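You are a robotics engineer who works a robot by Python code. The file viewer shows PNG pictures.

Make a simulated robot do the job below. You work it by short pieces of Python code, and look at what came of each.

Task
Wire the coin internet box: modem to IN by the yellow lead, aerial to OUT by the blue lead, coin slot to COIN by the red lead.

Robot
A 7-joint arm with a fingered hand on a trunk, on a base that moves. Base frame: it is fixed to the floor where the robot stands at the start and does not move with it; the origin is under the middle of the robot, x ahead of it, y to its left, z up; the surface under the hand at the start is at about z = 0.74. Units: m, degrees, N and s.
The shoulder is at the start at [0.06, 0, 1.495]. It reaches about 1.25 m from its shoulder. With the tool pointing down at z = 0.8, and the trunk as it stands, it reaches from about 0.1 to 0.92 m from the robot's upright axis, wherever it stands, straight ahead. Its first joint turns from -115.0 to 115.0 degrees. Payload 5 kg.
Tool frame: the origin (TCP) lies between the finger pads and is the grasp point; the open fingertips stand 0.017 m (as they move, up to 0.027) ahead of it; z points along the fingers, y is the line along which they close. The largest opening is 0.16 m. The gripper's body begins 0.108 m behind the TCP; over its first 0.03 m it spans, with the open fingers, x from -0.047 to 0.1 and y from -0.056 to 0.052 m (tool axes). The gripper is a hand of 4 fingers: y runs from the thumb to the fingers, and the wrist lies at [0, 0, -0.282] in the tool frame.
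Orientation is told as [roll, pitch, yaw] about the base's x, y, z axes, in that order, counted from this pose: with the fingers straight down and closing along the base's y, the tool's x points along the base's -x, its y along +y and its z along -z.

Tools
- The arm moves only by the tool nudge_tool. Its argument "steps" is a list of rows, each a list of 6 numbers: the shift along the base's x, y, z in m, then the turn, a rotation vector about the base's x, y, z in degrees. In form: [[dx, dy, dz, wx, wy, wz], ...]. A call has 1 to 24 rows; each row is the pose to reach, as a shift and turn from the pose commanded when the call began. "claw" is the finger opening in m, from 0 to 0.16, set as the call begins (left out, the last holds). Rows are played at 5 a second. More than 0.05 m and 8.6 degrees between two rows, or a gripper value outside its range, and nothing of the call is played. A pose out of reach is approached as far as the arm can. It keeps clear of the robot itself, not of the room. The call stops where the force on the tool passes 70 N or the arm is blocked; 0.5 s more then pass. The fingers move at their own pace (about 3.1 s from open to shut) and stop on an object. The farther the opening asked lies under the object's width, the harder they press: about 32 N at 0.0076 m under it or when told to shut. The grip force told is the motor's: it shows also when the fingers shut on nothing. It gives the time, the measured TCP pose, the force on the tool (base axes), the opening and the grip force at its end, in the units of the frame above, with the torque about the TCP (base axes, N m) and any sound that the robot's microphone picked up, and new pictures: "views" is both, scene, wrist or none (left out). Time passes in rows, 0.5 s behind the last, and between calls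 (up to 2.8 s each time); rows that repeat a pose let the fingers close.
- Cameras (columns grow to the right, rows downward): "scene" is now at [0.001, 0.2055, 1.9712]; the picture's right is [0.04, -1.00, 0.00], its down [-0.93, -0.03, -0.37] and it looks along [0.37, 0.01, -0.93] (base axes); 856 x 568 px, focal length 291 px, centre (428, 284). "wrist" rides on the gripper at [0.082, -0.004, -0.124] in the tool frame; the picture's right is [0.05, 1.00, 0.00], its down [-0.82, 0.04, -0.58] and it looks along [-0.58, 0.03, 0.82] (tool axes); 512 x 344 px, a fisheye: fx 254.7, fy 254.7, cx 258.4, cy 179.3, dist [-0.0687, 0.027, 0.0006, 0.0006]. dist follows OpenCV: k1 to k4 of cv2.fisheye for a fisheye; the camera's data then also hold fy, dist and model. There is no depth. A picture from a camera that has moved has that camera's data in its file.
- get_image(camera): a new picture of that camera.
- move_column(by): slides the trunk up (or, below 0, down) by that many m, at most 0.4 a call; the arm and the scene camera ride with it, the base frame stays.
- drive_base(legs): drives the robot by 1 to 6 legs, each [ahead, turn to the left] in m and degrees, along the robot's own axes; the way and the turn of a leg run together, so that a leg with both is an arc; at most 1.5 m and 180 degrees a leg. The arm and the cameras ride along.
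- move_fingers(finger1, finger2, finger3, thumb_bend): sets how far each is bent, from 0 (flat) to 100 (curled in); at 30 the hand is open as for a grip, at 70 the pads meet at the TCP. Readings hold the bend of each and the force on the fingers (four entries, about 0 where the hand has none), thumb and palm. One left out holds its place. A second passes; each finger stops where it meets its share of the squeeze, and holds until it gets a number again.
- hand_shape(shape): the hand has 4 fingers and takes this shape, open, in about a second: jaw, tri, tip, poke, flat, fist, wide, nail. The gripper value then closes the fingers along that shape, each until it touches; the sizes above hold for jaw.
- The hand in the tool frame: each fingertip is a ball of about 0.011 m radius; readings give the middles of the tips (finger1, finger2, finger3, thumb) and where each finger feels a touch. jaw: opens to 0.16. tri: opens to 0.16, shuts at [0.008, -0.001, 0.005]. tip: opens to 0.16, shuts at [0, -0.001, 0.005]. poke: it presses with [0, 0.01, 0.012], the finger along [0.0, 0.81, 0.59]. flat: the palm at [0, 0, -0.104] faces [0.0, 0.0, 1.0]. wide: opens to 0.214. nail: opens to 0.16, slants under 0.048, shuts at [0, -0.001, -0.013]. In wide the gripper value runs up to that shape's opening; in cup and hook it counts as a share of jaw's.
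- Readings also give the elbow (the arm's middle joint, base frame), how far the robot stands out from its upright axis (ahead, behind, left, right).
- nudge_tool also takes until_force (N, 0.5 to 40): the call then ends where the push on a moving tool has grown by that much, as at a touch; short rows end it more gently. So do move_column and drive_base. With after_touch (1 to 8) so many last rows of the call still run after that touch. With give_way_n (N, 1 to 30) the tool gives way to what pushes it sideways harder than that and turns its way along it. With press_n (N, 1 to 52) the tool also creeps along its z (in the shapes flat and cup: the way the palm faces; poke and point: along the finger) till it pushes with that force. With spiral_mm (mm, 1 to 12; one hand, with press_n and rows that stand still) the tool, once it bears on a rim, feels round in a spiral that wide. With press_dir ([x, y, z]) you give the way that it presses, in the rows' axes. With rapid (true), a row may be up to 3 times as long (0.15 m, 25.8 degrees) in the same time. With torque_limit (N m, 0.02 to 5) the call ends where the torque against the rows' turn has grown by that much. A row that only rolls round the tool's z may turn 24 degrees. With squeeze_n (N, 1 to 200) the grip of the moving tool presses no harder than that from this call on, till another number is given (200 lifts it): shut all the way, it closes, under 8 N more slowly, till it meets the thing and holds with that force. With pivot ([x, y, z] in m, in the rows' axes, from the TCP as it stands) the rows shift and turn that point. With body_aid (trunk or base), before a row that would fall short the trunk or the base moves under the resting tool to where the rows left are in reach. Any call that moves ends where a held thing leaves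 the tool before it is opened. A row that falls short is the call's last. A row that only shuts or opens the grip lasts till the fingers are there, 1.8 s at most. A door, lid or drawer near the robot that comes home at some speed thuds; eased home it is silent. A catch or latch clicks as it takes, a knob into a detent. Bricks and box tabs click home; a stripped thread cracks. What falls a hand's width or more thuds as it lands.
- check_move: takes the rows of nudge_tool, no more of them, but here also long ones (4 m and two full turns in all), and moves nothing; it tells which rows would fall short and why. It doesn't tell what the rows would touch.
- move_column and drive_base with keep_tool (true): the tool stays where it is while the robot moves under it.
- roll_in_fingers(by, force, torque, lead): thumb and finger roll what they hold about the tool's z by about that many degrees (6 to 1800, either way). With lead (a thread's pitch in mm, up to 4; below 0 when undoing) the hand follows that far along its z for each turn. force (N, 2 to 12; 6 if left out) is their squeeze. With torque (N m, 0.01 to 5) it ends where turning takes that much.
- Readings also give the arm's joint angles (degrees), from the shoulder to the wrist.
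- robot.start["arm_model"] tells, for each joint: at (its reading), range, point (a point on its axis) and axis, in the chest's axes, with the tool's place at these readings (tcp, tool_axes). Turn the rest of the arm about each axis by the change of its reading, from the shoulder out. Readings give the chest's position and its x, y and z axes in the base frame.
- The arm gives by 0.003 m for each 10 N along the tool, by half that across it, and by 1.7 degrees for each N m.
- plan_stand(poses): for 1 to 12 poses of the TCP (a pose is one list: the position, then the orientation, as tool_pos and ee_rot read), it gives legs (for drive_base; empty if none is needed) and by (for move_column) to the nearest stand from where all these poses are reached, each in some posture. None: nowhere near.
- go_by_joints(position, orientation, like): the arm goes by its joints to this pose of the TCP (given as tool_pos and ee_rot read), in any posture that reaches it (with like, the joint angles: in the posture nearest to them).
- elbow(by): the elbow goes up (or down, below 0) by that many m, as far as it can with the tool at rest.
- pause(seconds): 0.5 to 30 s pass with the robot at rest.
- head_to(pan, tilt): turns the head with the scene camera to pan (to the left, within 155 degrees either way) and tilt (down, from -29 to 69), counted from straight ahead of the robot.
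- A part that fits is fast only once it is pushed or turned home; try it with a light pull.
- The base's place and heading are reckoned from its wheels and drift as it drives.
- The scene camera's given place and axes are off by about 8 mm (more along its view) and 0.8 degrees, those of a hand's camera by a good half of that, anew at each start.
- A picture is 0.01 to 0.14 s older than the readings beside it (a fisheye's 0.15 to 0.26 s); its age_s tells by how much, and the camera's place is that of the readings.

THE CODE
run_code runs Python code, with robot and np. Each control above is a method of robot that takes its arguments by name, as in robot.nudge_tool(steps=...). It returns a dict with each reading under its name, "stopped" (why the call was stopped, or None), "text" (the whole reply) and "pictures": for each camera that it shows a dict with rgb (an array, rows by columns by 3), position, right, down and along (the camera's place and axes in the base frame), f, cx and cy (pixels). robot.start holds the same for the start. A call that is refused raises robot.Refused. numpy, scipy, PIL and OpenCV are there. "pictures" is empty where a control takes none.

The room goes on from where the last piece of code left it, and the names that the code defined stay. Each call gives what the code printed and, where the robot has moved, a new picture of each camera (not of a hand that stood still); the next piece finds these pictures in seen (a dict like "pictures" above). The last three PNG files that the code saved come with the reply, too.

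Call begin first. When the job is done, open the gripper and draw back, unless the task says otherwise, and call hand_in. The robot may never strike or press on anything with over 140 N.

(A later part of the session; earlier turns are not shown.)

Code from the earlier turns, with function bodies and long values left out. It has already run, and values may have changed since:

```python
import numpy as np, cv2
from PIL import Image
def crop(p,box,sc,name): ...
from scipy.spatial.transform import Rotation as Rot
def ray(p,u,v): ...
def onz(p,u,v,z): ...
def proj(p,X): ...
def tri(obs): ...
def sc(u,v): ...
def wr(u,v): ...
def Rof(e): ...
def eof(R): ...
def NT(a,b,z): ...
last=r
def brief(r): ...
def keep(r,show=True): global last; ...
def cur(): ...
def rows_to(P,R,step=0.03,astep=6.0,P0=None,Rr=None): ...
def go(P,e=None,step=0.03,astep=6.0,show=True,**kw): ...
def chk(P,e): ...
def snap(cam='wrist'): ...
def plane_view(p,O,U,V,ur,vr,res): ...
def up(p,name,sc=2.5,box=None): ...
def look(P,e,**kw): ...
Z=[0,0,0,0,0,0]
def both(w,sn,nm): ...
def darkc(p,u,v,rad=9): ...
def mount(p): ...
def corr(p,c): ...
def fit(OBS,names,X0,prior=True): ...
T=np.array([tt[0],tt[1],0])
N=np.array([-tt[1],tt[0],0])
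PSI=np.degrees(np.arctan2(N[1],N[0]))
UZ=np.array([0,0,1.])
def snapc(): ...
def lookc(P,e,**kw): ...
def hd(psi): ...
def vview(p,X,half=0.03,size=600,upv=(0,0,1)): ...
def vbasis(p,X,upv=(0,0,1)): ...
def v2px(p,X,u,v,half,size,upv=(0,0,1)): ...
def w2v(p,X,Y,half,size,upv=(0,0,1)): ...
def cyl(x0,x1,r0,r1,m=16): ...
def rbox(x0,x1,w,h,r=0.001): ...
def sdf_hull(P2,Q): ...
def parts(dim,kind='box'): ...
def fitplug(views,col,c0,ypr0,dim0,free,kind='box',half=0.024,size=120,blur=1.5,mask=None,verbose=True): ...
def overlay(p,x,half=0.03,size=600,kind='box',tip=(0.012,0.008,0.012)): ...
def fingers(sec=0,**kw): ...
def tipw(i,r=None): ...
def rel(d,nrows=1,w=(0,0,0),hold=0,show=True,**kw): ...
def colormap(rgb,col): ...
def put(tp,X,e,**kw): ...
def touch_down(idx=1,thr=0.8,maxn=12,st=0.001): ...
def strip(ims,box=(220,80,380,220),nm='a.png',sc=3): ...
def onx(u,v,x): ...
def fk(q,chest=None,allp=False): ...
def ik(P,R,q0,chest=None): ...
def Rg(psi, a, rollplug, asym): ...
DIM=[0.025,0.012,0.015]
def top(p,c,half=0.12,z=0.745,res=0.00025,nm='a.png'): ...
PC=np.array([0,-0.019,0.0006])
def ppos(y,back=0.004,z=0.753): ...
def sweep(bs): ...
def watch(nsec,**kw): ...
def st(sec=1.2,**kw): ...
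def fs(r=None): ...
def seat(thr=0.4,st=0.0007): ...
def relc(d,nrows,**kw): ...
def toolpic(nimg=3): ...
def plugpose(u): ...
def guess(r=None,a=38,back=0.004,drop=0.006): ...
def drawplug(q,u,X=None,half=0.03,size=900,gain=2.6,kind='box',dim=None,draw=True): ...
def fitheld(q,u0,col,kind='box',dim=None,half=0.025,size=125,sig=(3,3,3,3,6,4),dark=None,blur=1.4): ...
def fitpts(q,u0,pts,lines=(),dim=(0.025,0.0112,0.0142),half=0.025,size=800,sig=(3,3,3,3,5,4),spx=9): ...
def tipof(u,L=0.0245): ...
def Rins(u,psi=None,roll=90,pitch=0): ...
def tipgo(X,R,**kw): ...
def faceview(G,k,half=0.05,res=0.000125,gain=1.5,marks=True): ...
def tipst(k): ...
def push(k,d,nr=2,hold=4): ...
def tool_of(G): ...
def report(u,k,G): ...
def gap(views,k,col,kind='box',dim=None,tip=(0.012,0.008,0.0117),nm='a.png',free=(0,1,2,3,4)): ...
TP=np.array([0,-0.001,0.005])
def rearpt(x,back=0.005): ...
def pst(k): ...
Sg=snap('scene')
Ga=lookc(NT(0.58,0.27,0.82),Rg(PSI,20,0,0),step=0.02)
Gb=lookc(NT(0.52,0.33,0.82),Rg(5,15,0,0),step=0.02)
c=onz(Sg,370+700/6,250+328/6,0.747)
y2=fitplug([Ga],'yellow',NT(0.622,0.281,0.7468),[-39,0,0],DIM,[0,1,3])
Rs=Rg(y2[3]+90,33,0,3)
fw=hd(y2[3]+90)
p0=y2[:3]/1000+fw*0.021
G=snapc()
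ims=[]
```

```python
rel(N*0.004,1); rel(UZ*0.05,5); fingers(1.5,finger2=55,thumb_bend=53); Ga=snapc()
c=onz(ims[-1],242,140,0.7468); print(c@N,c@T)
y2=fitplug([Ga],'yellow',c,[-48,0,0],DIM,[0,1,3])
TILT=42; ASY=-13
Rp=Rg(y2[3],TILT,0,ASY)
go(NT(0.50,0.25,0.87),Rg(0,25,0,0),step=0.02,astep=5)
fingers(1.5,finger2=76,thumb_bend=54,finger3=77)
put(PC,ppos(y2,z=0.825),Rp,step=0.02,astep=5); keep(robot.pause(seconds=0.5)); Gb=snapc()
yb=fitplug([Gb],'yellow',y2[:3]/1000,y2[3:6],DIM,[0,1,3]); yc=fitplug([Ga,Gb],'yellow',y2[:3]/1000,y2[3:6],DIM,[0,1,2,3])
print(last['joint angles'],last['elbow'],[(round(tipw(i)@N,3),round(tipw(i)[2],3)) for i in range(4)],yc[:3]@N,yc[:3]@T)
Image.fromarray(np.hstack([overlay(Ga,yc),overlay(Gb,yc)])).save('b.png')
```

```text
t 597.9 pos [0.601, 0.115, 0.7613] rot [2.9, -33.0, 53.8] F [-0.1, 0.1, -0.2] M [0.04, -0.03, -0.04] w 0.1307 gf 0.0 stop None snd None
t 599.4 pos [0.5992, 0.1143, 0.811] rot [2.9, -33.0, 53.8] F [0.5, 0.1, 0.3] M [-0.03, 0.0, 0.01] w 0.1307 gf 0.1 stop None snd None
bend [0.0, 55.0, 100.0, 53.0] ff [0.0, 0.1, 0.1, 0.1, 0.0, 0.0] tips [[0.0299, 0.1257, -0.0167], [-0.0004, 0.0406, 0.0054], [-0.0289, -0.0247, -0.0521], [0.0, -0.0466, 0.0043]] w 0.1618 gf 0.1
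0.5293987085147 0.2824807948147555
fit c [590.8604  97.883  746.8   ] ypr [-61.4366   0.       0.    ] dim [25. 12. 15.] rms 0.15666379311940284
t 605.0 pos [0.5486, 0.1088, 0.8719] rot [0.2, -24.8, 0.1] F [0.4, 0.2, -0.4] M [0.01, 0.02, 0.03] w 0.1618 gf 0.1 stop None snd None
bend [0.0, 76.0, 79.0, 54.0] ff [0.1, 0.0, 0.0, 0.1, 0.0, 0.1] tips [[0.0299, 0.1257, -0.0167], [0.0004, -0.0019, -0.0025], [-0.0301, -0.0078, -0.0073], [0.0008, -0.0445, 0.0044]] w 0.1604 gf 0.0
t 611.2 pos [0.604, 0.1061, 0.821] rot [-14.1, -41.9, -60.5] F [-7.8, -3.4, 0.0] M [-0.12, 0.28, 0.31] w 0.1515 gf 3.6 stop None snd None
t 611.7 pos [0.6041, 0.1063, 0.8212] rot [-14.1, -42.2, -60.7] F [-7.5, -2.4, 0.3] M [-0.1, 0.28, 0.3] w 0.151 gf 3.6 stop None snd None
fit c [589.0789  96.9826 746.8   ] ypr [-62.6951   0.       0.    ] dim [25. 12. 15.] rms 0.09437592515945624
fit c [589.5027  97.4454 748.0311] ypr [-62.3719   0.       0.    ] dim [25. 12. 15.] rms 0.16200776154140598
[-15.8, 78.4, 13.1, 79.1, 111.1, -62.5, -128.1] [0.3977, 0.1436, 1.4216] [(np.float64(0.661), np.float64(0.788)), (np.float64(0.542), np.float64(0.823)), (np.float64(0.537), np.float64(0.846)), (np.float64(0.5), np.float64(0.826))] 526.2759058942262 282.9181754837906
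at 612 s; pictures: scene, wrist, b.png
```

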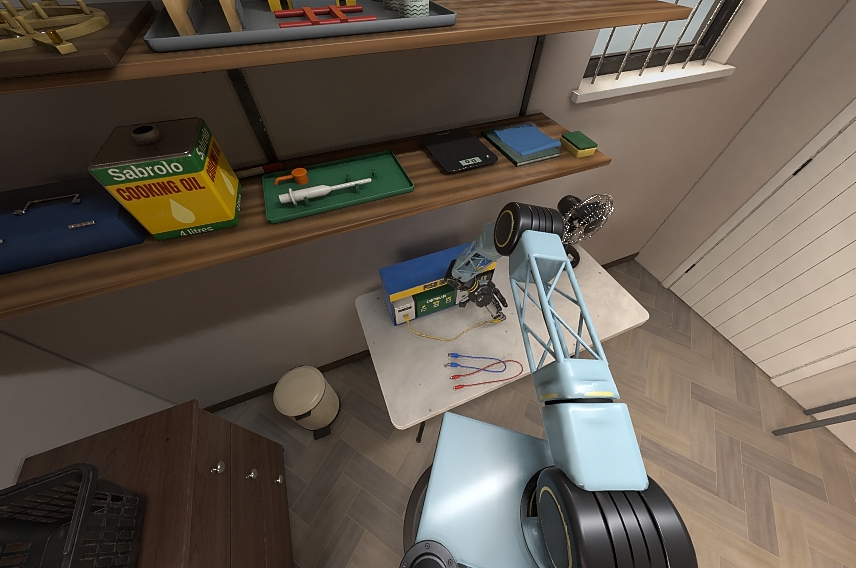

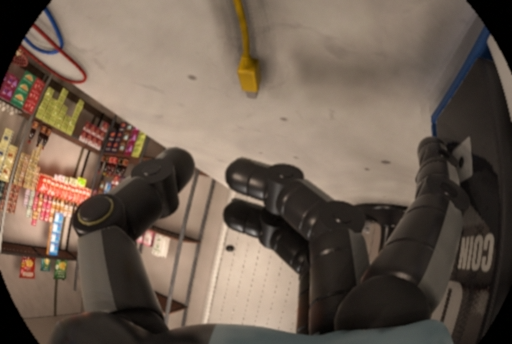

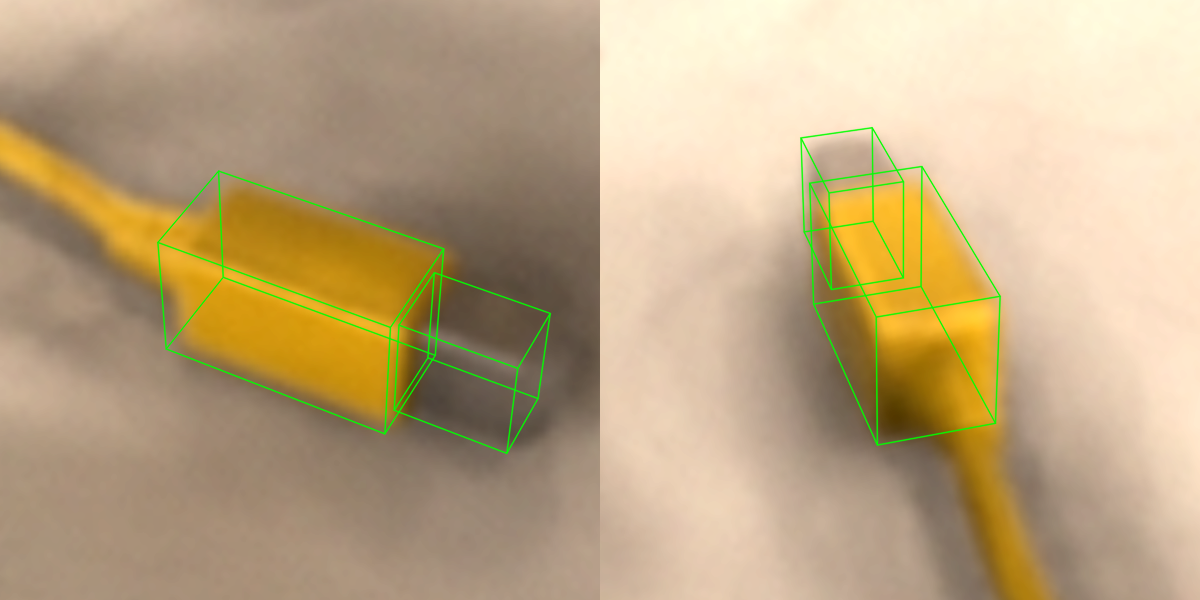

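```python
rel(-N*0.03+UZ*0.0,4); print(last['finger forces'])
def handpts(tips=None):
    f=np.array(last['fingertips']) if tips is None else np.array(tips); S=[]
    for i in range(3):
        tp=f[i]; x=(0.03,0,-0.03)[i]
        pip=np.array([x,np.interp(tp[1],[-0.025,-0.004,0.026,0.09,0.126],[0.036,0.046,0.061,0.078,0.09]),np.interp(tp[1],[-0.025,0.026,0.126],[-0.045,-0.049,-0.06])])
        dip=np.array([x,np.interp(tp[1],[-0.025,-0.004,0.026,0.09,0.126],[-0.005,0.02,0.046,0.088,0.112]),tp[2]+0.015 if tp[2]<-0.04 else np.interp(tp[1],[-0.025,-0.004,0.026,0.09,0.126],[-0.022,-0.015,-0.011,-0.02,-0.035])])
        S+=[(tp,0.0115,'f%d'%(i+1)),(dip,0.012,'dip%d'%(i+1)),(pip,0.012,'pip%d'%(i+1)),(np.array([x,0.042,-0.10]),0.018,'base%d'%(i+1))]
    tp=f[3]; S+=[(tp,0.013,'th'),(np.array([0,np.interp(tp[1],[-0.09,-0.053,-0.028,0.007],[-0.075,-0.073,-0.063,-0.047]),-0.053]),0.015,'thk')]
    for x in(-0.03,0.03):
        for y in(-0.038,0.035):
            for z in(-0.125,-0.17): S.append((np.array([x,y,z]),0.019,'body'))
    S+=[(np.array([0.088,0,-0.13]),0.025,'cam'),(np.array([0,0,-0.22]),0.045,'wrist'),(np.array([0,0,-0.282]),0.07,'wrist')]
    return S
def clear(P,R,tips=None):
    S=handpts(tips); X=np.array([s[0] for s in S])@R.T+P; r=np.array([s[1] for s in S])
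    L=np.stack([X@N,X@T,X[:,2]],1); lo=np.array([0.6665,-0.14,0.74]);hi=np.array([0.85,0.317,0.925])
    db=np.linalg.norm(np.maximum(0,np.maximum(lo-L,L-hi)),axis=1)-r; dt=X[:,2]-0.7395-r
    return (round(db.min(),4),S[db.argmin()][2]),(round(dt.min(),4),S[dt.argmin()][2])
def pathclear(P,R,tips=None):
    p0,r0=cur(); w=Rot.from_matrix(R@r0.T).as_rotvec(); cs=[clear(p0+(P-p0)*s,Rot.from_rotvec(w*s).as_matrix()@r0,tips) for s in np.linspace(0.1,1,10)]
    return min(c[0] for c in cs),min(c[1] for c in cs)
_go=go
def go(P,e=None,mb=0.004,mt=0.002,**kw):
    R=cur()[1] if e is None else (Rof(e) if np.ndim(e)==1 else e)
    b,tb=pathclear(np.array(P,float),R)
    if b[0]<mb or tb[0]<mt: raise RuntimeError('too near: box %s table %s'%(b,tb))
    return _go(P,R,**kw)
print(clear(*cur()))
go(cur()[0]+UZ*0.03-N*0.02,None,step=0.015)
fingers(4.5,finger1=100,finger2=63,thumb_bend=62)
Rs=Rg(yc[3],20,0,1.5); p=ppos(yc,0.002,0.7555); print(clear(p-Rs@TP,Rs))
put(TP,ppos(yc,0.002,0.815),Rs,step=0.015,astep=4); keep(robot.pause(seconds=0.5)); Gb=snapc()
yb=fitplug([Gb],'yellow',y2[:3]/1000,y2[3:6],DIM,[0,1,3]); Image.fromarray(overlay(Gb,yb)).save('b.png')
```

```text
t 613.0 pos [0.5844, 0.09, 0.8213] rot [-13.2, -42.1, -61.5] F [-0.4, 0.8, 0.2] M [-0.01, 0.03, 0.0] w 0.1604 gf 0.0 stop None snd None
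[0.1, 0.1, 0.0, 0.0, 0.0, 0.0]
((np.float64(0.0089), 'f1'), (np.float64(0.0412), 'f1'))
t 614.1 pos [0.5675, 0.0768, 0.8507] rot [-13.1, -42.3, -61.5] F [0.6, 0.1, 0.1] M [0.01, 0.03, -0.03] w 0.1607 gf 0.1 stop None snd None
bend [91.0, 63.0, 77.0, 62.0] ff [0.1, 0.0, 0.0, 0.0, 0.0, 0.0] tips [[0.0302, -0.0262, -0.0308], [-0.0001, 0.0236, 0.0057], [-0.0303, -0.0046, -0.0047], [0.0001, -0.0297, 0.0044]] w 0.0315 gf 0.2
((np.float64(0.0661), 'pip2'), (np.float64(0.0028), 'th'))
t 621.7 pos [0.587, 0.1022, 0.8202] rot [1.2, -20.0, -62.3] F [0.0, 0.2, 0.7] M [0.0, -0.05, 0.03] w 0.0497 gf 0.0 stop None snd None
t 622.2 pos [0.5884, 0.101, 0.8193] rot [1.4, -19.9, -62.5] F [-0.5, -0.6, 0.0] M [-0.02, 0.04, -0.04] w 0.0497 gf 0.1 stop None snd None
fit c [590.303   97.6752 746.8   ] ypr [-61.6698   0.       0.    ] dim [25. 12. 15.] rms 0.14484931627494296
at 622 s; pictures: scene, wrist, b.png
```

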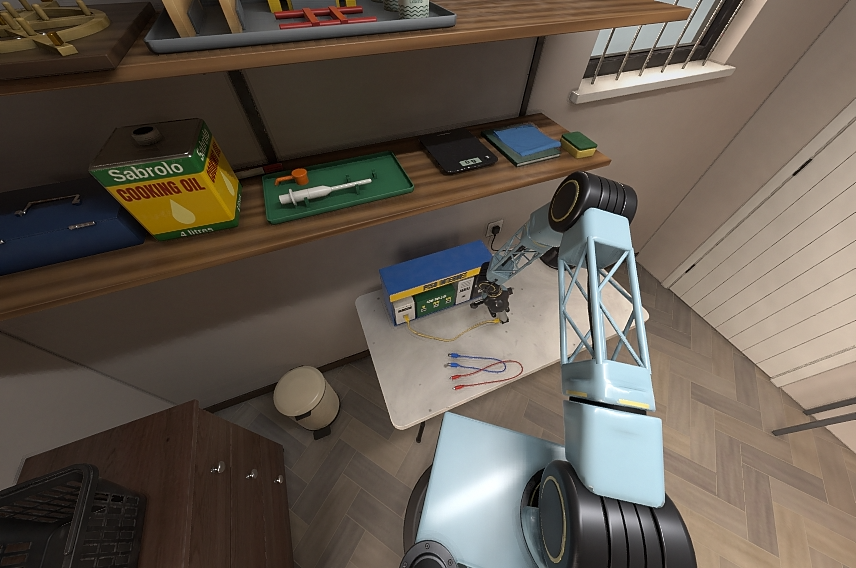

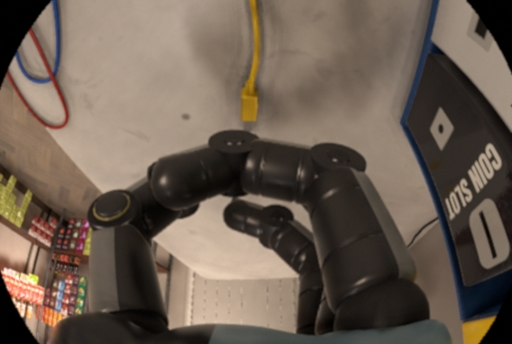

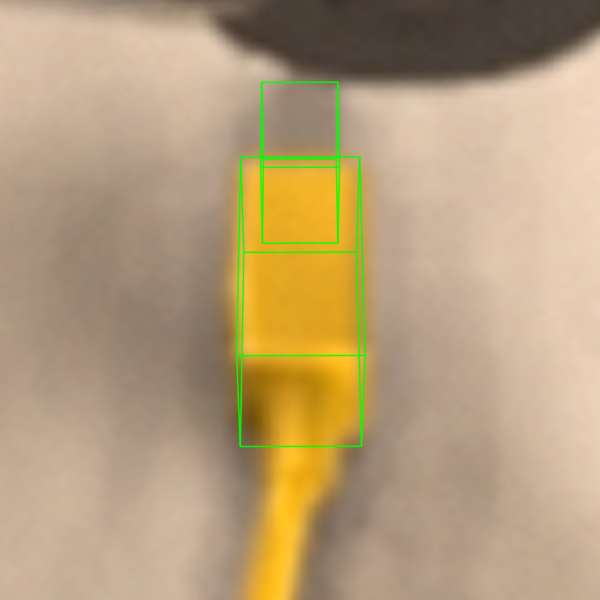

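```python
TPs=np.array([0,-0.002,0.005])
yb[:2]=(yb[:2]+yc[:2])/2; yb[3]=-62
Rs=Rg(yb[3],20,0,1.5)
put(TPs,ppos(yb,0.002,0.775),Rs,step=0.008,until_force=3); put(TPs,ppos(yb,0.002,0.759),Rs,step=0.004,until_force=3); fs()
seat(); rel(UZ*0.0015,1,squeeze_n=12)
keep(robot.move_fingers(finger2=65,thumb_bend=64),False); fs()
keep(robot.move_fingers(finger2=72,thumb_bend=71),False); keep(robot.pause(seconds=0.5),False); fs()
relc([0,0,0.008],4)
```

```text
t 624.2 pos [0.5901, 0.1034, 0.7805] rot [1.8, -20.0, -62.2] F [-0.1, 0.0, -0.3] M [0.0, 0.02, -0.05] w 0.0497 gf 0.0 stop None snd None
t 625.6 pos [0.59, 0.1011, 0.7637] rot [1.7, -20.0, -61.6] F [-0.5, 0.9, -0.1] M [-0.02, 0.01, -0.01] w 0.0497 gf 0.0 stop None snd None
 bend [100.0, 63.0, 77.0, 62.0] ff [0.1, 0.0, 0.1, 0.1, 0.0, 0.0] f2 [-0.0001  0.0236  0.0057] th [ 0.0001 -0.0297  0.0044] dist 0.0533 ang 1.4 touch None gf 0.0 F [-0.5, 0.9, -0.1]
 bend [100.0, 63.0, 77.0, 62.0] ff [0.0, 0.1, 0.0, 0.0, 0.5, 0.0] f2 [-0.0001  0.0236  0.0057] th [ 0.0001 -0.0297  0.0044] dist 0.0533 ang 1.4 touch [None, None, None, [0.0081, -0.0323, 0.0195]] gf 0.2 F [-0.2, -0.7, 1.1]
  balls [array([0.6108, 0.1108, 0.7558]), array([0.5638, 0.0855, 0.7555])]
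t 627.3 pos [0.5898, 0.1009, 0.7626] rot [1.7, -20.0, -61.6] F [0.0, 0.5, 0.0] M [0.01, 0.02, 0.03] w 0.0497 gf 0.1 stop None snd None
 bend [100.0, 65.0, 77.0, 64.0] ff [0.0, 0.0, 0.1, 0.0, 0.1, 0.0] f2 [0.     0.0206 0.0065] th [-0.0001 -0.0254  0.0034] dist 0.0461 ang 3.9 touch None gf 0.1 F [0.3, -0.4, -0.9]
 bend [100.0, 65.0, 77.0, 71.0] ff [0.1, 7.5, 0.0, 0.0, 7.7, 0.0] f2 [0.0002 0.0204 0.0082] th [-0.0004 -0.0085  0.0018] dist 0.0296 ang 12.5 touch [None, [0.0015, 0.0122, 0.0109], None, [0.0008, -0.0007, 0.0077]] gf 7.9 F [1.2, -0.1, 2.8]
t 631.3 pos [0.5888, 0.0994, 0.7701] rot [1.7, -20.0, -61.7] F [-0.2, -0.3, -0.6] M [0.01, 0.02, -0.02] w 0.0505 gf 3.0 stop None snd None
 bend [100.0, 71.0, 77.0, 70.0] ff [0.1, 3.3, 0.1, 0.1, 3.2, 0.1] f2 [0.0001 0.009  0.0056] th [ 0.0006 -0.0144  0.0043] dist 0.0234 ang 3.2 touch [None, [0.0006, 0.0062, 0.0168], None, [-0.0006, -0.005, 0.0095]] gf 3.0 F [-0.2, -0.3, -0.6]
at 631 s; pictures: scene, wrist
```

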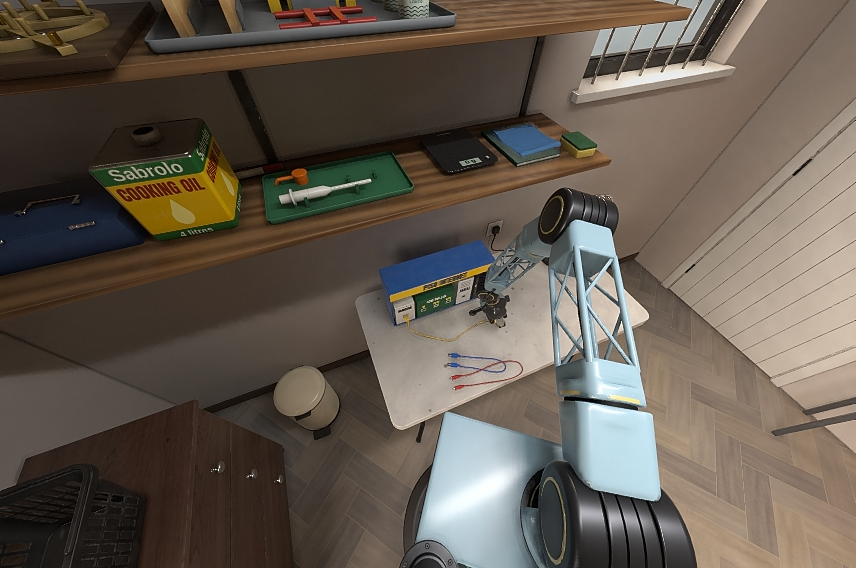

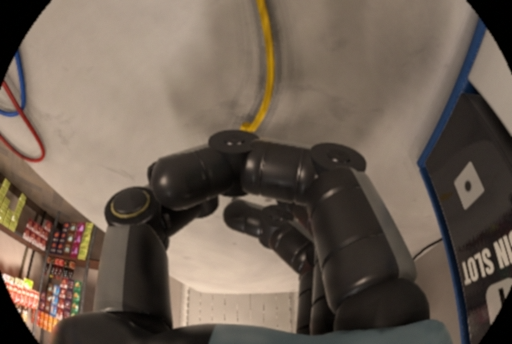

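```python
rel(-UZ*0.006,4,until_force=2); fs()
keep(robot.move_fingers(finger2=62,thumb_bend=61),False); fs()
keep(robot.move_fingers(finger2=62,thumb_bend=61),False); fs()
relc(UZ*0.058,8); keep(robot.pause(seconds=0.5),False); Gb=snapc()
ya=fitplug([Gb],'yellow',yb[:3]/1000,[-62,0,0],DIM,[0,1,3]); yf=fitplug([Gb],'yellow',[*(yb[:2]/1000),0.7453],[-62,0,90],DIM,[0,1,3])
Image.fromarray(np.hstack([overlay(Gb,ya),overlay(Gb,yf)])).save('b.png')
```

```text
t 632.8 pos [0.5896, 0.1003, 0.7694] rot [1.7, -20.0, -61.6] F [0.9, 0.6, 1.2] M [0.0, -0.02, -0.02] w 0.0496 gf 7.6 stop stopped in row 3: the force on the tool changed by as much as was asked; the commanded pose now lies on the row's line, as far along as the tool got snd None
 bend [100.0, 69.0, 77.0, 73.0] ff [0.1, 7.5, 0.0, 0.0, 7.0, 0.0] f2 [-0.0008  0.0129  0.0067] th [ 0.0001 -0.0064  0.0005] dist 0.0203 ang 17.8 touch [None, [-0.0002, 0.0089, 0.0158], None, [0.0006, -0.0001, 0.0082]] gf 7.6 F [0.9, 0.6, 1.2]
 bend [100.0, 63.0, 77.0, 63.0] ff [0.0, 0.0, 0.0, 0.1, 0.0, 0.1] f2 [-0.0004  0.0238  0.0065] th [ 0.0001 -0.0269  0.0041] dist 0.0508 ang 2.7 touch None gf 0.1 F [-0.4, -1.1, 0.0]
 bend [100.0, 62.0, 77.0, 61.0] ff [0.0, 0.0, 0.0, 0.0, 0.0, 0.0] f2 [-0.0002  0.0265  0.0062] th [-0.0005 -0.0308  0.0041] dist 0.0573 ang 2.1 touch None gf 0.0 F [-0.5, 0.6, 0.2]
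t 637.0 pos [0.5891, 0.0993, 0.8273] rot [1.3, -19.9, -61.4] F [0.1, -0.5, -0.2] M [-0.02, -0.01, -0.03] w 0.0495 gf 0.1 stop None snd None
 bend [100.0, 62.0, 77.0, 61.0] ff [0.1, 0.0, 0.1, 0.0, 0.1, 0.0] f2 [0.0002 0.0268 0.006 ] th [-0.0005 -0.0308  0.0041] dist 0.0576 ang 1.9 touch None gf 0.1 F [0.1, -0.5, -0.2]
fit c [585.9321  96.2455 746.8   ] ypr [-69.0933   0.       0.    ] dim [25. 12. 15.] rms 0.14436662295670727
fit c [586.9439  94.3617 745.3   ] ypr [-66.3387   0.      90.    ] dim [25. 12. 15.] rms 0.15756392879167333
at 637 s; pictures: scene, wrist, b.png
```

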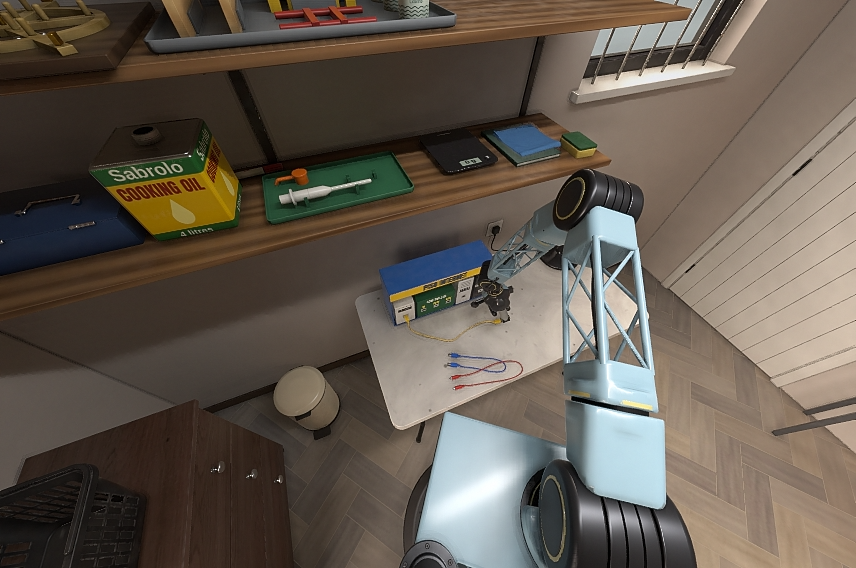

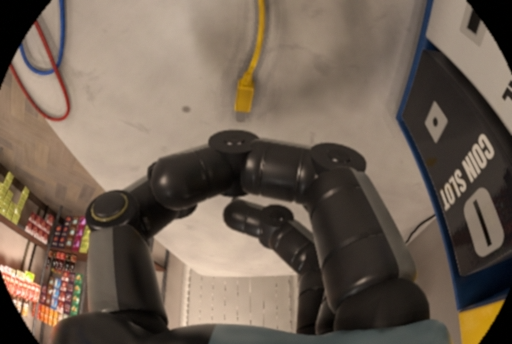

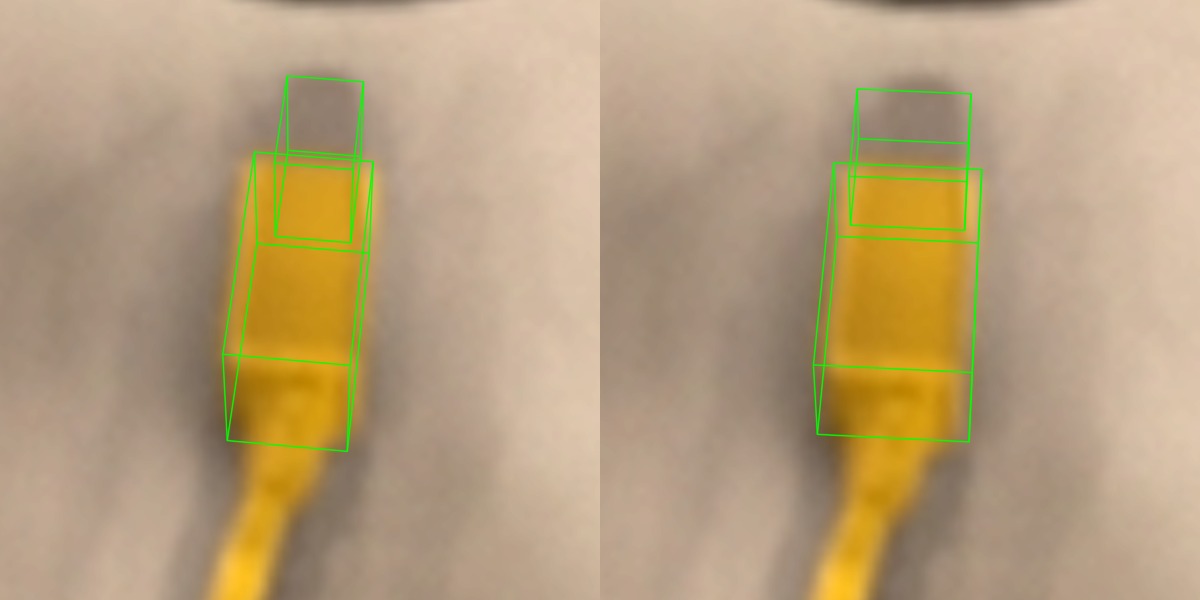

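```python
Rp=Rg(ya[3],TILT,0,ASY); tips=[[0.03,-0.025,-0.053],[0,-0.002,-0.003],[-0.03,-0.004,-0.004],[0,-0.045,0.004]]
print(clear(ppos(ya,0.005)-Rp@PC,Rp,tips))
fingers(1,thumb_bend=48,finger2=64)
Rs=Rg(-62,20,0,-5); yd=hd(ya[3]+90); F2=np.array(last['fingertips'][1]); F2[0]=0
p=ppos(ya,0.009,0.775)+yd*0.021
put(F2,p,Rs,step=0.008,until_force=3); p[2]=0.757; put(F2,p,Rs,step=0.003,until_force=2.5); fs(); seat(); rel(UZ*0.001,1)
rel(-yd*0.022,12,until_force=3); rel(-yd*0.010+hd(ya[3])*0.006,6,until_force=3)
rel(yd*0.003+UZ*0.002,1); rel(UZ*0.06,6); keep(robot.pause(seconds=0.5),False); Gb=snapc()
top(Gb,ya[:3]/1000,half=0.08,res=0.0002)
```

```text
((np.float64(-0.0384), 'wrist'), (np.float64(0.0018), 'f2'))
bend [100.0, 64.0, 77.0, 48.0] ff [0.0, 0.0, 0.1, 0.0, 0.0, 0.0] tips [[0.0301, -0.0253, -0.052], [0.0002, 0.0227, 0.0062], [-0.0303, -0.0046, -0.0047], [-0.0003, -0.0557, 0.004]] w 0.0566 gf 0.1
t 641.9 pos [0.5837, 0.1063, 0.7823] rot [-5.1, -20.2, -62.0] F [0.0, -0.3, -0.7] M [0.02, -0.01, 0.02] w 0.0566 gf 0.0 stop None snd None
t 643.5 pos [0.5799, 0.102, 0.7648] rot [-5.1, -20.2, -62.0] F [-0.2, -0.3, 0.0] M [0.01, 0.01, 0.01] w 0.0566 gf 0.1 stop None snd None
 bend [100.0, 64.0, 77.0, 48.0] ff [0.0, 0.0, 0.0, 0.0, 0.0, 0.1] f2 [0.0002 0.0227 0.0062] th [-0.0003 -0.0557  0.004 ] dist 0.0784 ang 1.6 touch None gf 0.1 F [-0.2, -0.3, 0.0]
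 bend [100.0, 64.0, 77.0, 48.0] ff [0.0, 1.4, 0.0, 0.0, 0.0, 0.1] f2 [-0.0002  0.022   0.0065] th [-0.0003 -0.0557  0.004 ] dist 0.0777 ang 1.8 touch [None, [0.0065, 0.0207, 0.0179], None, None] gf 0.8 F [0.0, -0.9, 1.7]
  balls [array([0.5996, 0.1111, 0.753 ]), array([0.53  , 0.0776, 0.7618])]
t 646.8 pos [0.581, 0.102, 0.7622] rot [-5.0, -20.2, -62.0] F [0.2, 0.4, -0.1] M [-0.01, -0.01, 0.02] w 0.0566 gf 0.1 stop None snd None
t 649.5 pos [0.5596, 0.0956, 0.7618] rot [-5.1, -20.2, -62.0] F [0.2, -0.4, 0.6] M [0.02, -0.02, 0.0] w 0.0566 gf 0.1 stop None snd None
t 651.0 pos [0.5528, 0.0853, 0.7627] rot [-5.0, -20.2, -62.0] F [0.0, 0.4, 0.1] M [-0.01, -0.03, -0.01] w 0.0566 gf 0.1 stop None snd None
t 651.5 pos [0.5551, 0.0862, 0.7629] rot [-5.1, -20.2, -62.0] F [-0.1, -0.2, -0.3] M [0.02, 0.01, -0.01] w 0.0566 gf 0.0 stop None snd None
t 653.2 pos [0.5548, 0.0877, 0.8246] rot [-5.0, -20.2, -62.0] F [0.7, -0.5, 0.2] M [0.01, 0.0, -0.04] w 0.0566 gf 0.1 stop None snd None
top view centre N,T 0.5227158639487878 0.2816872886755369 px 400.0 res 0.0002
at 654 s; pictures: scene, wrist, a.png
```

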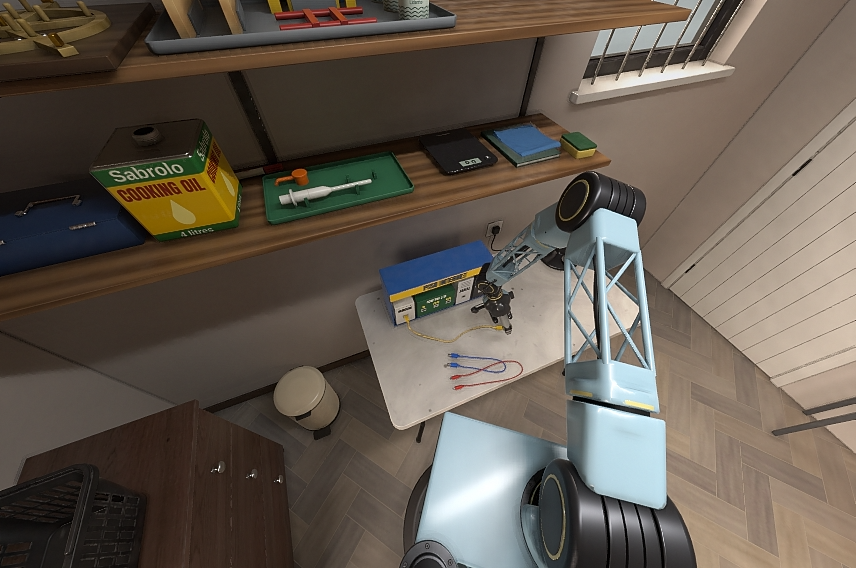

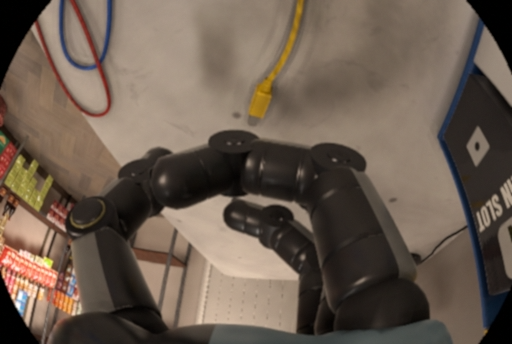

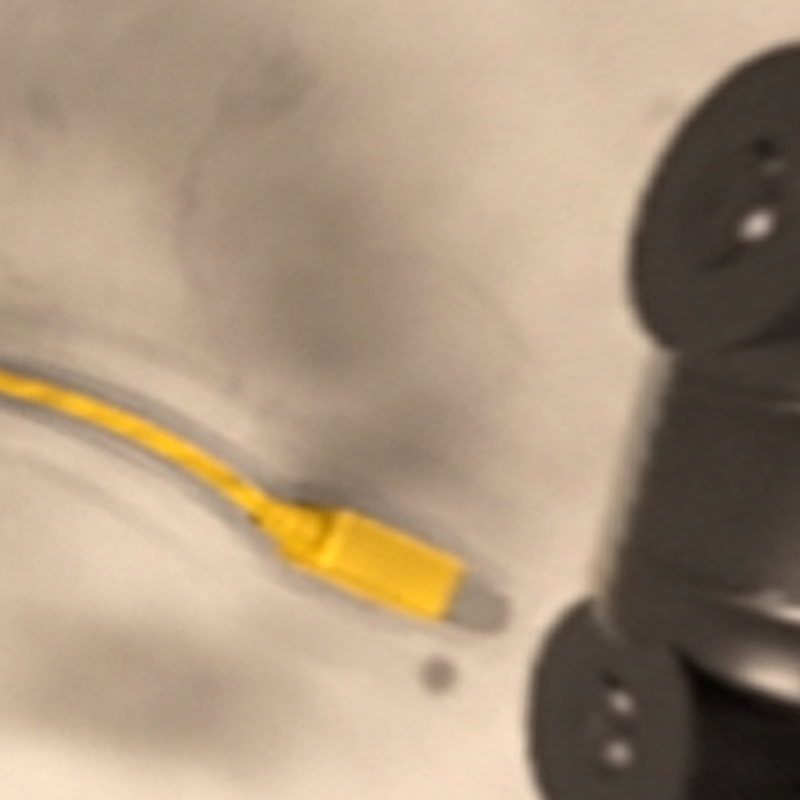

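```python
ya=fitplug([Gb],'yellow',NT(0.492,0.276,0.7468),[-79,0,0],DIM,[0,1,3])
fingers(1.5,thumb_bend=64,finger2=48)
Rs=Rg(-62,20,0,5); yd=hd(ya[3]+90); TH=np.array(last['fingertips'][3]); TH[0]=0
p=ppos(ya,-0.008,0.775)-yd*0.023
put(TH,p,Rs,step=0.008,until_force=3); p[2]=0.759; put(TH,p,Rs,step=0.003,until_force=2.5); fs(); seat(); rel(UZ*0.0012,1)
d=N*0.97-T*0.2
rel(d*0.045,16,until_force=3)
rel(-d*0.003+UZ*0.002,1); rel(UZ*0.06,6); keep(robot.pause(seconds=0.5),False); Gb=snapc()
top(Gb,ya[:3]/1000+d*0.04,half=0.08,res=0.0002)
```

```text
fit c [555.928  83.925 746.8  ] ypr [-77.9098   0.       0.    ] dim [25. 12. 15.] rms 0.11947987303625439
bend [100.0, 48.0, 77.0, 64.0] ff [0.1, 0.2, 0.1, 0.0, 0.0, 0.1] tips [[0.0301, -0.0253, -0.052], [-0.0003, 0.0539, 0.0062], [-0.0303, -0.0046, -0.0047], [0.0, -0.026, 0.0041]] w 0.0492 gf 0.1
t 658.6 pos [0.5561, 0.084, 0.7803] rot [5.5, -19.9, -62.2] F [-0.1, -0.8, -0.6] M [0.0, 0.01, -0.01] w 0.0492 gf 0.1 stop None snd None
t 660.2 pos [0.5562, 0.0842, 0.765] rot [4.9, -19.8, -62.0] F [-0.3, -1.0, 0.1] M [0.02, -0.02, -0.02] w 0.0492 gf 0.0 stop None snd None
 bend [100.0, 48.0, 77.0, 64.0] ff [0.0, 0.1, 0.1, 0.1, 0.1, 0.0] f2 [-0.0003  0.0539  0.0062] th [ 0.     -0.026   0.0041] dist 0.0799 ang 1.5 touch None gf 0.0 F [-0.3, -1.0, 0.1]
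 bend [100.0, 48.0, 77.0, 64.0] ff [0.1, 0.0, 0.1, 0.0, 1.6, 0.0] f2 [-0.0003  0.0539  0.0062] th [ 0.     -0.026   0.0041] dist 0.0799 ang 1.5 touch [None, None, None, [0.0073, -0.0283, 0.0189]] gf 1.0 F [-0.8, -0.3, 1.9]
  balls [array([0.6048, 0.11  , 0.7612]), array([0.5349, 0.0716, 0.7568])]
t 662.2 pos [0.5582, 0.0873, 0.7624] rot [4.8, -19.7, -62.0] F [0.3, -0.1, 0.1] M [-0.01, 0.02, 0.02] w 0.0492 gf 0.1 stop None snd None
t 665.9 pos [0.586, 0.1196, 0.7623] rot [4.8, -19.8, -62.1] F [-0.4, 0.2, -0.1] M [0.03, 0.01, 0.01] w 0.0492 gf 0.0 stop None snd None
t 666.5 pos [0.5839, 0.1166, 0.7653] rot [4.9, -19.8, -62.2] F [0.1, 0.1, 0.3] M [0.02, -0.01, 0.0] w 0.0492 gf 0.1 stop None snd None
t 668.2 pos [0.5861, 0.1175, 0.825] rot [4.9, -19.8, -62.2] F [0.5, 0.3, -1.0] M [-0.02, 0.0, -0.01] w 0.0492 gf 0.0 stop None snd None
top view centre N,T 0.5302338178959953 0.26511561382844573 px 400.0 res 0.0002
at 669 s; pictures: scene, wrist, a.png
```

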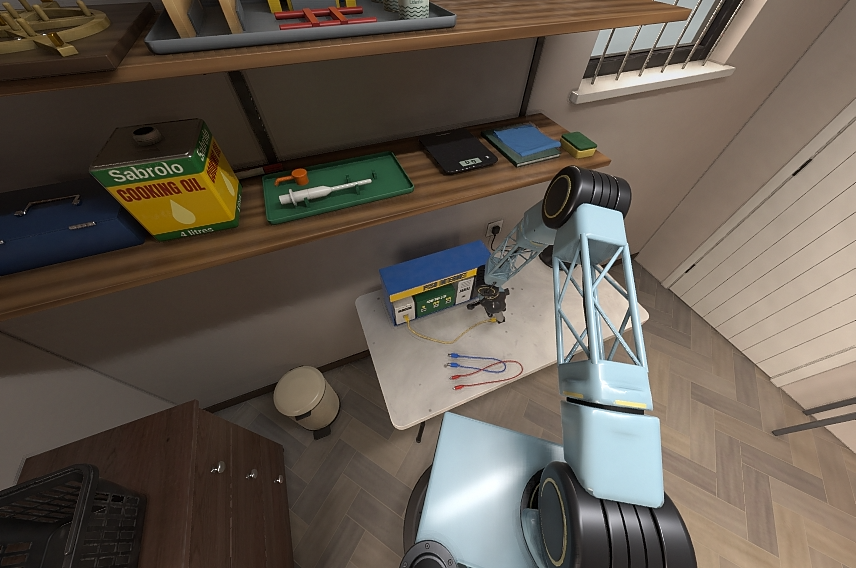

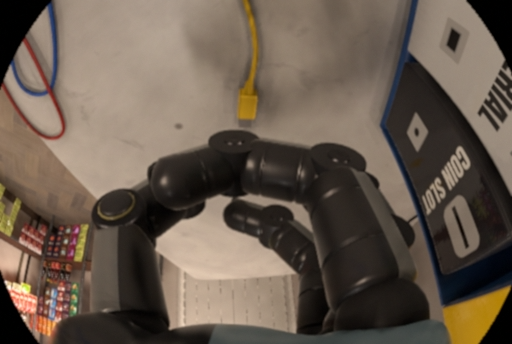

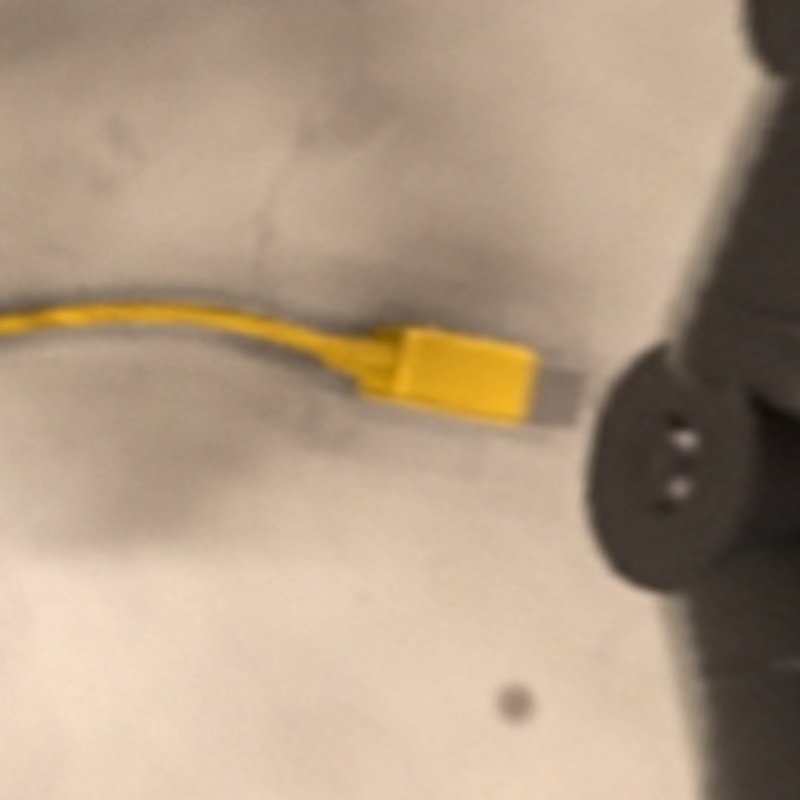

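```python
yf=fitplug([Gb],'yellow',NT(0.535,0.27,0.7453),[-60,0,90],DIM,[0,1,3]); ya=fitplug([Gb],'yellow',NT(0.535,0.27,0.7468),[-60,0,0],DIM,[0,1,3])
go(NT(0.47,0.28,0.87),Rg(0,20,0,0),step=0.02,astep=5)
keep(robot.hand_shape(shape='nail'),False); keep(robot.pause(seconds=3),False); fs()
for w in (0.045,0.025,0.015,0.008,0.004,0.0):
    keep(robot.nudge_tool(steps=[Z]*4,claw=w,squeeze_n=20),False); keep(robot.pause(seconds=1),False); print(w,last['grip_width']); fs()
keep(robot.nudge_tool(steps=[Z]*4,claw=0.015),False); keep(robot.pause(seconds=1),False); fs()
watch(2,finger3=40)
```

```text
fit c [591.3065 110.4607 745.3   ] ypr [-63.8031   0.      90.    ] dim [25. 12. 15.] rms 0.10364052774809925
fit c [589.7665 112.2743 746.8   ] ypr [-67.5861   0.       0.    ] dim [25. 12. 15.] rms 0.2692220403193247
t 671.7 pos [0.5417, 0.0664, 0.8695] rot [-0.2, -20.1, 0.3] F [-0.1, 0.8, 0.0] M [0.02, 0.02, 0.0] w 0.0492 gf 0.1 stop None snd None
 bend [2.0, 30.0, 1.0, 29.0] ff [0.0, 0.0, 0.0, 0.0, 0.1, 0.0] f2 [-0.0002  0.0896  0.006 ] th [ 0.0004 -0.0931  0.0038] dist 0.1827 ang 0.7 touch None gf 0.1 F [-0.6, -0.8, 0.0]
0.045 0.0472
 bend [7.0, 63.0, 4.0, 50.0] ff [0.0, 0.0, 0.1, 0.0, 0.0, 0.0] f2 [-0.0005  0.0324 -0.0123] th [-0.0006 -0.0348 -0.0133] dist 0.0672 ang 0.9 touch None gf 0.0 F [-0.2, 0.2, -0.9]
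0.025 0.0251
 bend [2.0, 69.0, 2.0, 54.0] ff [0.0, 0.0, 0.0, 0.0, 0.0, 0.0] f2 [-0.0001  0.0231 -0.0124] th [ 0.0002 -0.0243 -0.0139] dist 0.0474 ang 1.8 touch None gf 0.1 F [0.0, -0.4, 0.3]
0.015 0.0154
 bend [2.0, 71.0, 2.0, 57.0] ff [0.1, 0.0, 0.0, 0.1, 0.1, 0.0] f2 [-0.0006  0.0175 -0.012 ] th [ 0.0002 -0.0209 -0.0136] dist 0.0384 ang 2.4 touch None gf 0.0 F [0.4, 0.2, -0.7]
0.008 0.0081
 bend [3.0, 73.0, 2.0, 59.0] ff [0.1, 0.1, 0.1, 0.0, 0.0, 0.0] f2 [-0.0001  0.0136 -0.0115] th [ 0.0003 -0.0175 -0.0141] dist 0.0312 ang 4.8 touch None gf 0.1 F [0.0, -0.2, -1.1]
0.004 0.0036
 bend [2.0, 74.0, 2.0, 85.0] ff [0.1, 0.0, 0.0, 0.0, 0.0, 0.1] f2 [ 0.0004  0.012  -0.0118] th [-0.0001 -0.0151 -0.0142] dist 0.0272 ang 5.1 touch None gf 0.1 F [-0.5, 0.0, -0.2]
0.0 0.0001
 bend [22.0, 76.0, 15.0, 86.0] ff [0.0, 0.0, 0.0, 0.0, 0.1, 0.0] f2 [ 0.0001  0.0077 -0.0128] th [ 0.0004 -0.0098 -0.0147] dist 0.0176 ang 6.2 touch None gf 19.7 F [-0.3, 0.2, 0.5]
 bend [2.0, 71.0, 2.0, 57.0] ff [0.0, 0.0, 0.1, 0.1, 0.0, 0.0] f2 [ 0.0005  0.0183 -0.0122] th [ 0.0006 -0.0199 -0.0139] dist 0.0382 ang 2.5 touch None gf 0.1 F [0.1, -0.3, -0.6]
{'finger3': 40}
   [2.0, 71.0, 27.0, 57.0] [0.03, 0.1244, -0.0154] [0.0005, 0.0183, -0.0122] [0.0006, -0.0199, -0.0139] [0.0, 0.0, 0.1, 0.0, 0.0, 0.0]
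   [2.0, 71.0, 32.0, 57.0] [0.03, 0.1244, -0.0154] [0.0005, 0.0183, -0.0122] [0.0006, -0.0199, -0.0139] [0.0, 0.1, 0.0, 0.0, 0.1, 0.0]
   [2.0, 71.0, 36.0, 57.0] [0.03, 0.1244, -0.0154] [0.0005, 0.0183, -0.0122] [0.0006, -0.0199, -0.0139] [0.0, 0.0, 0.1, 0.0, 0.0, 0.0]
at 698 s; pictures: scene, wrist
```

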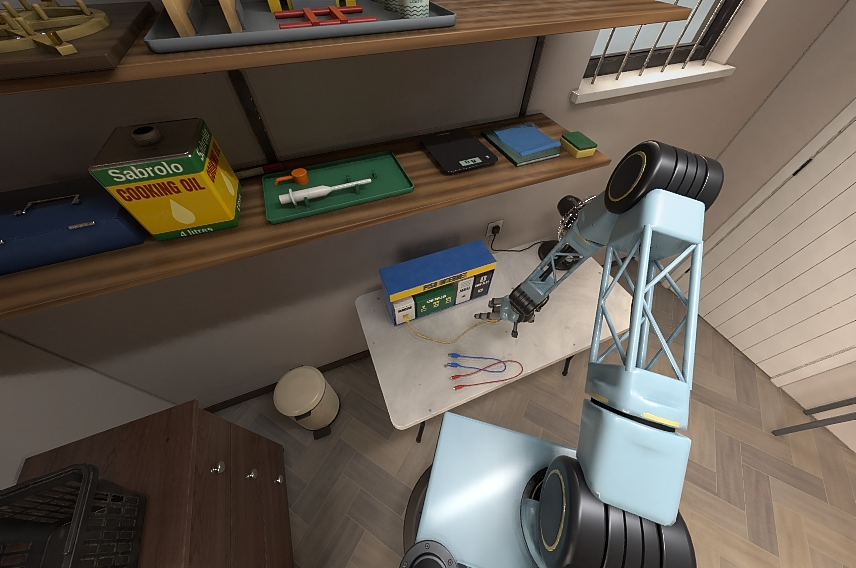

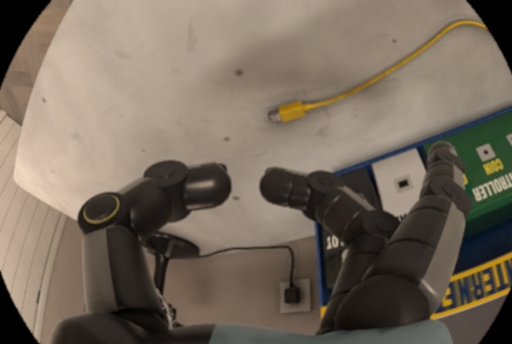

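```python
keep(robot.nudge_tool(steps=[Z]*4,claw=0.040),False); keep(robot.pause(seconds=2),False); fs()
watch(1,finger2=68)
watch(1,thumb_bend=55)
keep(robot.hand_shape(shape='nail'),False)
keep(robot.nudge_tool(steps=[Z]*4,claw=0.040),False); keep(robot.pause(seconds=2),False); fs()
watch(1,finger2=85)
keep(robot.hand_shape(shape='nail'),False)
keep(robot.nudge_tool(steps=[Z]*4,claw=0.040),False); keep(robot.pause(seconds=2),False); fs()
watch(1,thumb_bend=85)
```

```text
bend [2.0, 64.0, 2.0, 50.0] ff [0.1, 0.0, 0.0, 0.0, 0.0, 0.0] f2 [ 0.0004  0.0311 -0.0115] th [-0.0001 -0.0338 -0.0141] dist 0.065 ang 2.3 touch None gf 0.1 F [-0.7, 0.0, -0.5]
{'finger2': 68}
   [2.0, 70.0, 2.0, 50.0] [0.03, 0.1244, -0.0154] [0.0007, 0.0166, -0.0057] [-0.0001, -0.0338, -0.0141] [0.1, 0.0, 0.0, 0.1, 0.0, 0.1]
   [2.0, 73.0, 2.0, 47.0] [0.03, 0.1244, -0.0154] [0.0, 0.0079, -0.0033] [-0.0001, -0.0338, -0.0141] [0.0, 0.0, 0.0, 0.0, 0.1, 0.0]
{'thumb_bend': 55}
   [2.0, 68.0, 2.0, 55.0] [0.03, 0.1244, -0.0154] [0.0004, 0.0143, 0.0063] [-0.0001, -0.0387, 0.0024] [0.0, 0.0, 0.0, 0.0, 0.0, 0.0]
   [2.0, 68.0, 2.0, 55.0] [0.03, 0.1244, -0.0154] [0.0004, 0.0143, 0.0063] [0.0002, -0.0427, 0.0045] [0.1, 0.1, 0.0, 0.0, 0.0, 0.1]
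 bend [1.0, 65.0, 1.0, 50.0] ff [0.1, 0.1, 0.0, 0.1, 0.0, 0.1] f2 [-0.0001  0.0298 -0.0118] th [ 0.0002 -0.0334 -0.0135] dist 0.0632 ang 1.5 touch None gf 0.0 F [0.3, 0.0, 0.1]
{'finger2': 85}
   [1.0, 72.0, 1.0, 50.0] [0.03, 0.1256, -0.0154] [0.0001, 0.0151, -0.008] [-0.0005, -0.0328, -0.013] [0.0, 0.0, 0.0, 0.0, 0.0, 0.0]
   [1.0, 77.0, 1.0, 50.0] [0.03, 0.1256, -0.0154] [-0.0001, 0.0009, -0.0121] [-0.0005, -0.0328, -0.013] [0.0, 0.0, 0.1, 0.0, 0.1, 0.1]
 bend [2.0, 64.0, 2.0, 43.0] ff [0.1, 0.0, 0.1, 0.0, 0.1, 0.1] f2 [-0.0002  0.0305 -0.0115] th [ 0.0001 -0.0634  0.0039] dist 0.0952 ang -9.3 touch None gf 0.1 F [-0.2, -0.4, 0.6]
{'thumb_bend': 85}
   [2.0, 64.0, 2.0, 73.0] [0.0302, 0.1243, -0.0141] [-0.0002, 0.0305, -0.0115] [-0.0002, -0.0026, -0.0097] [0.1, 0.0, 0.0, 0.0, 0.1, 0.0]
   [2.0, 63.0, 2.0, 84.0] [0.0302, 0.1243, -0.0141] [-0.0001, 0.0329, -0.0112] [-0.0004, 0.0135, -0.0206] [0.0, 0.1, 0.0, 0.0, 0.1, 0.0]
at 725 s; pictures: scene, wrist
```

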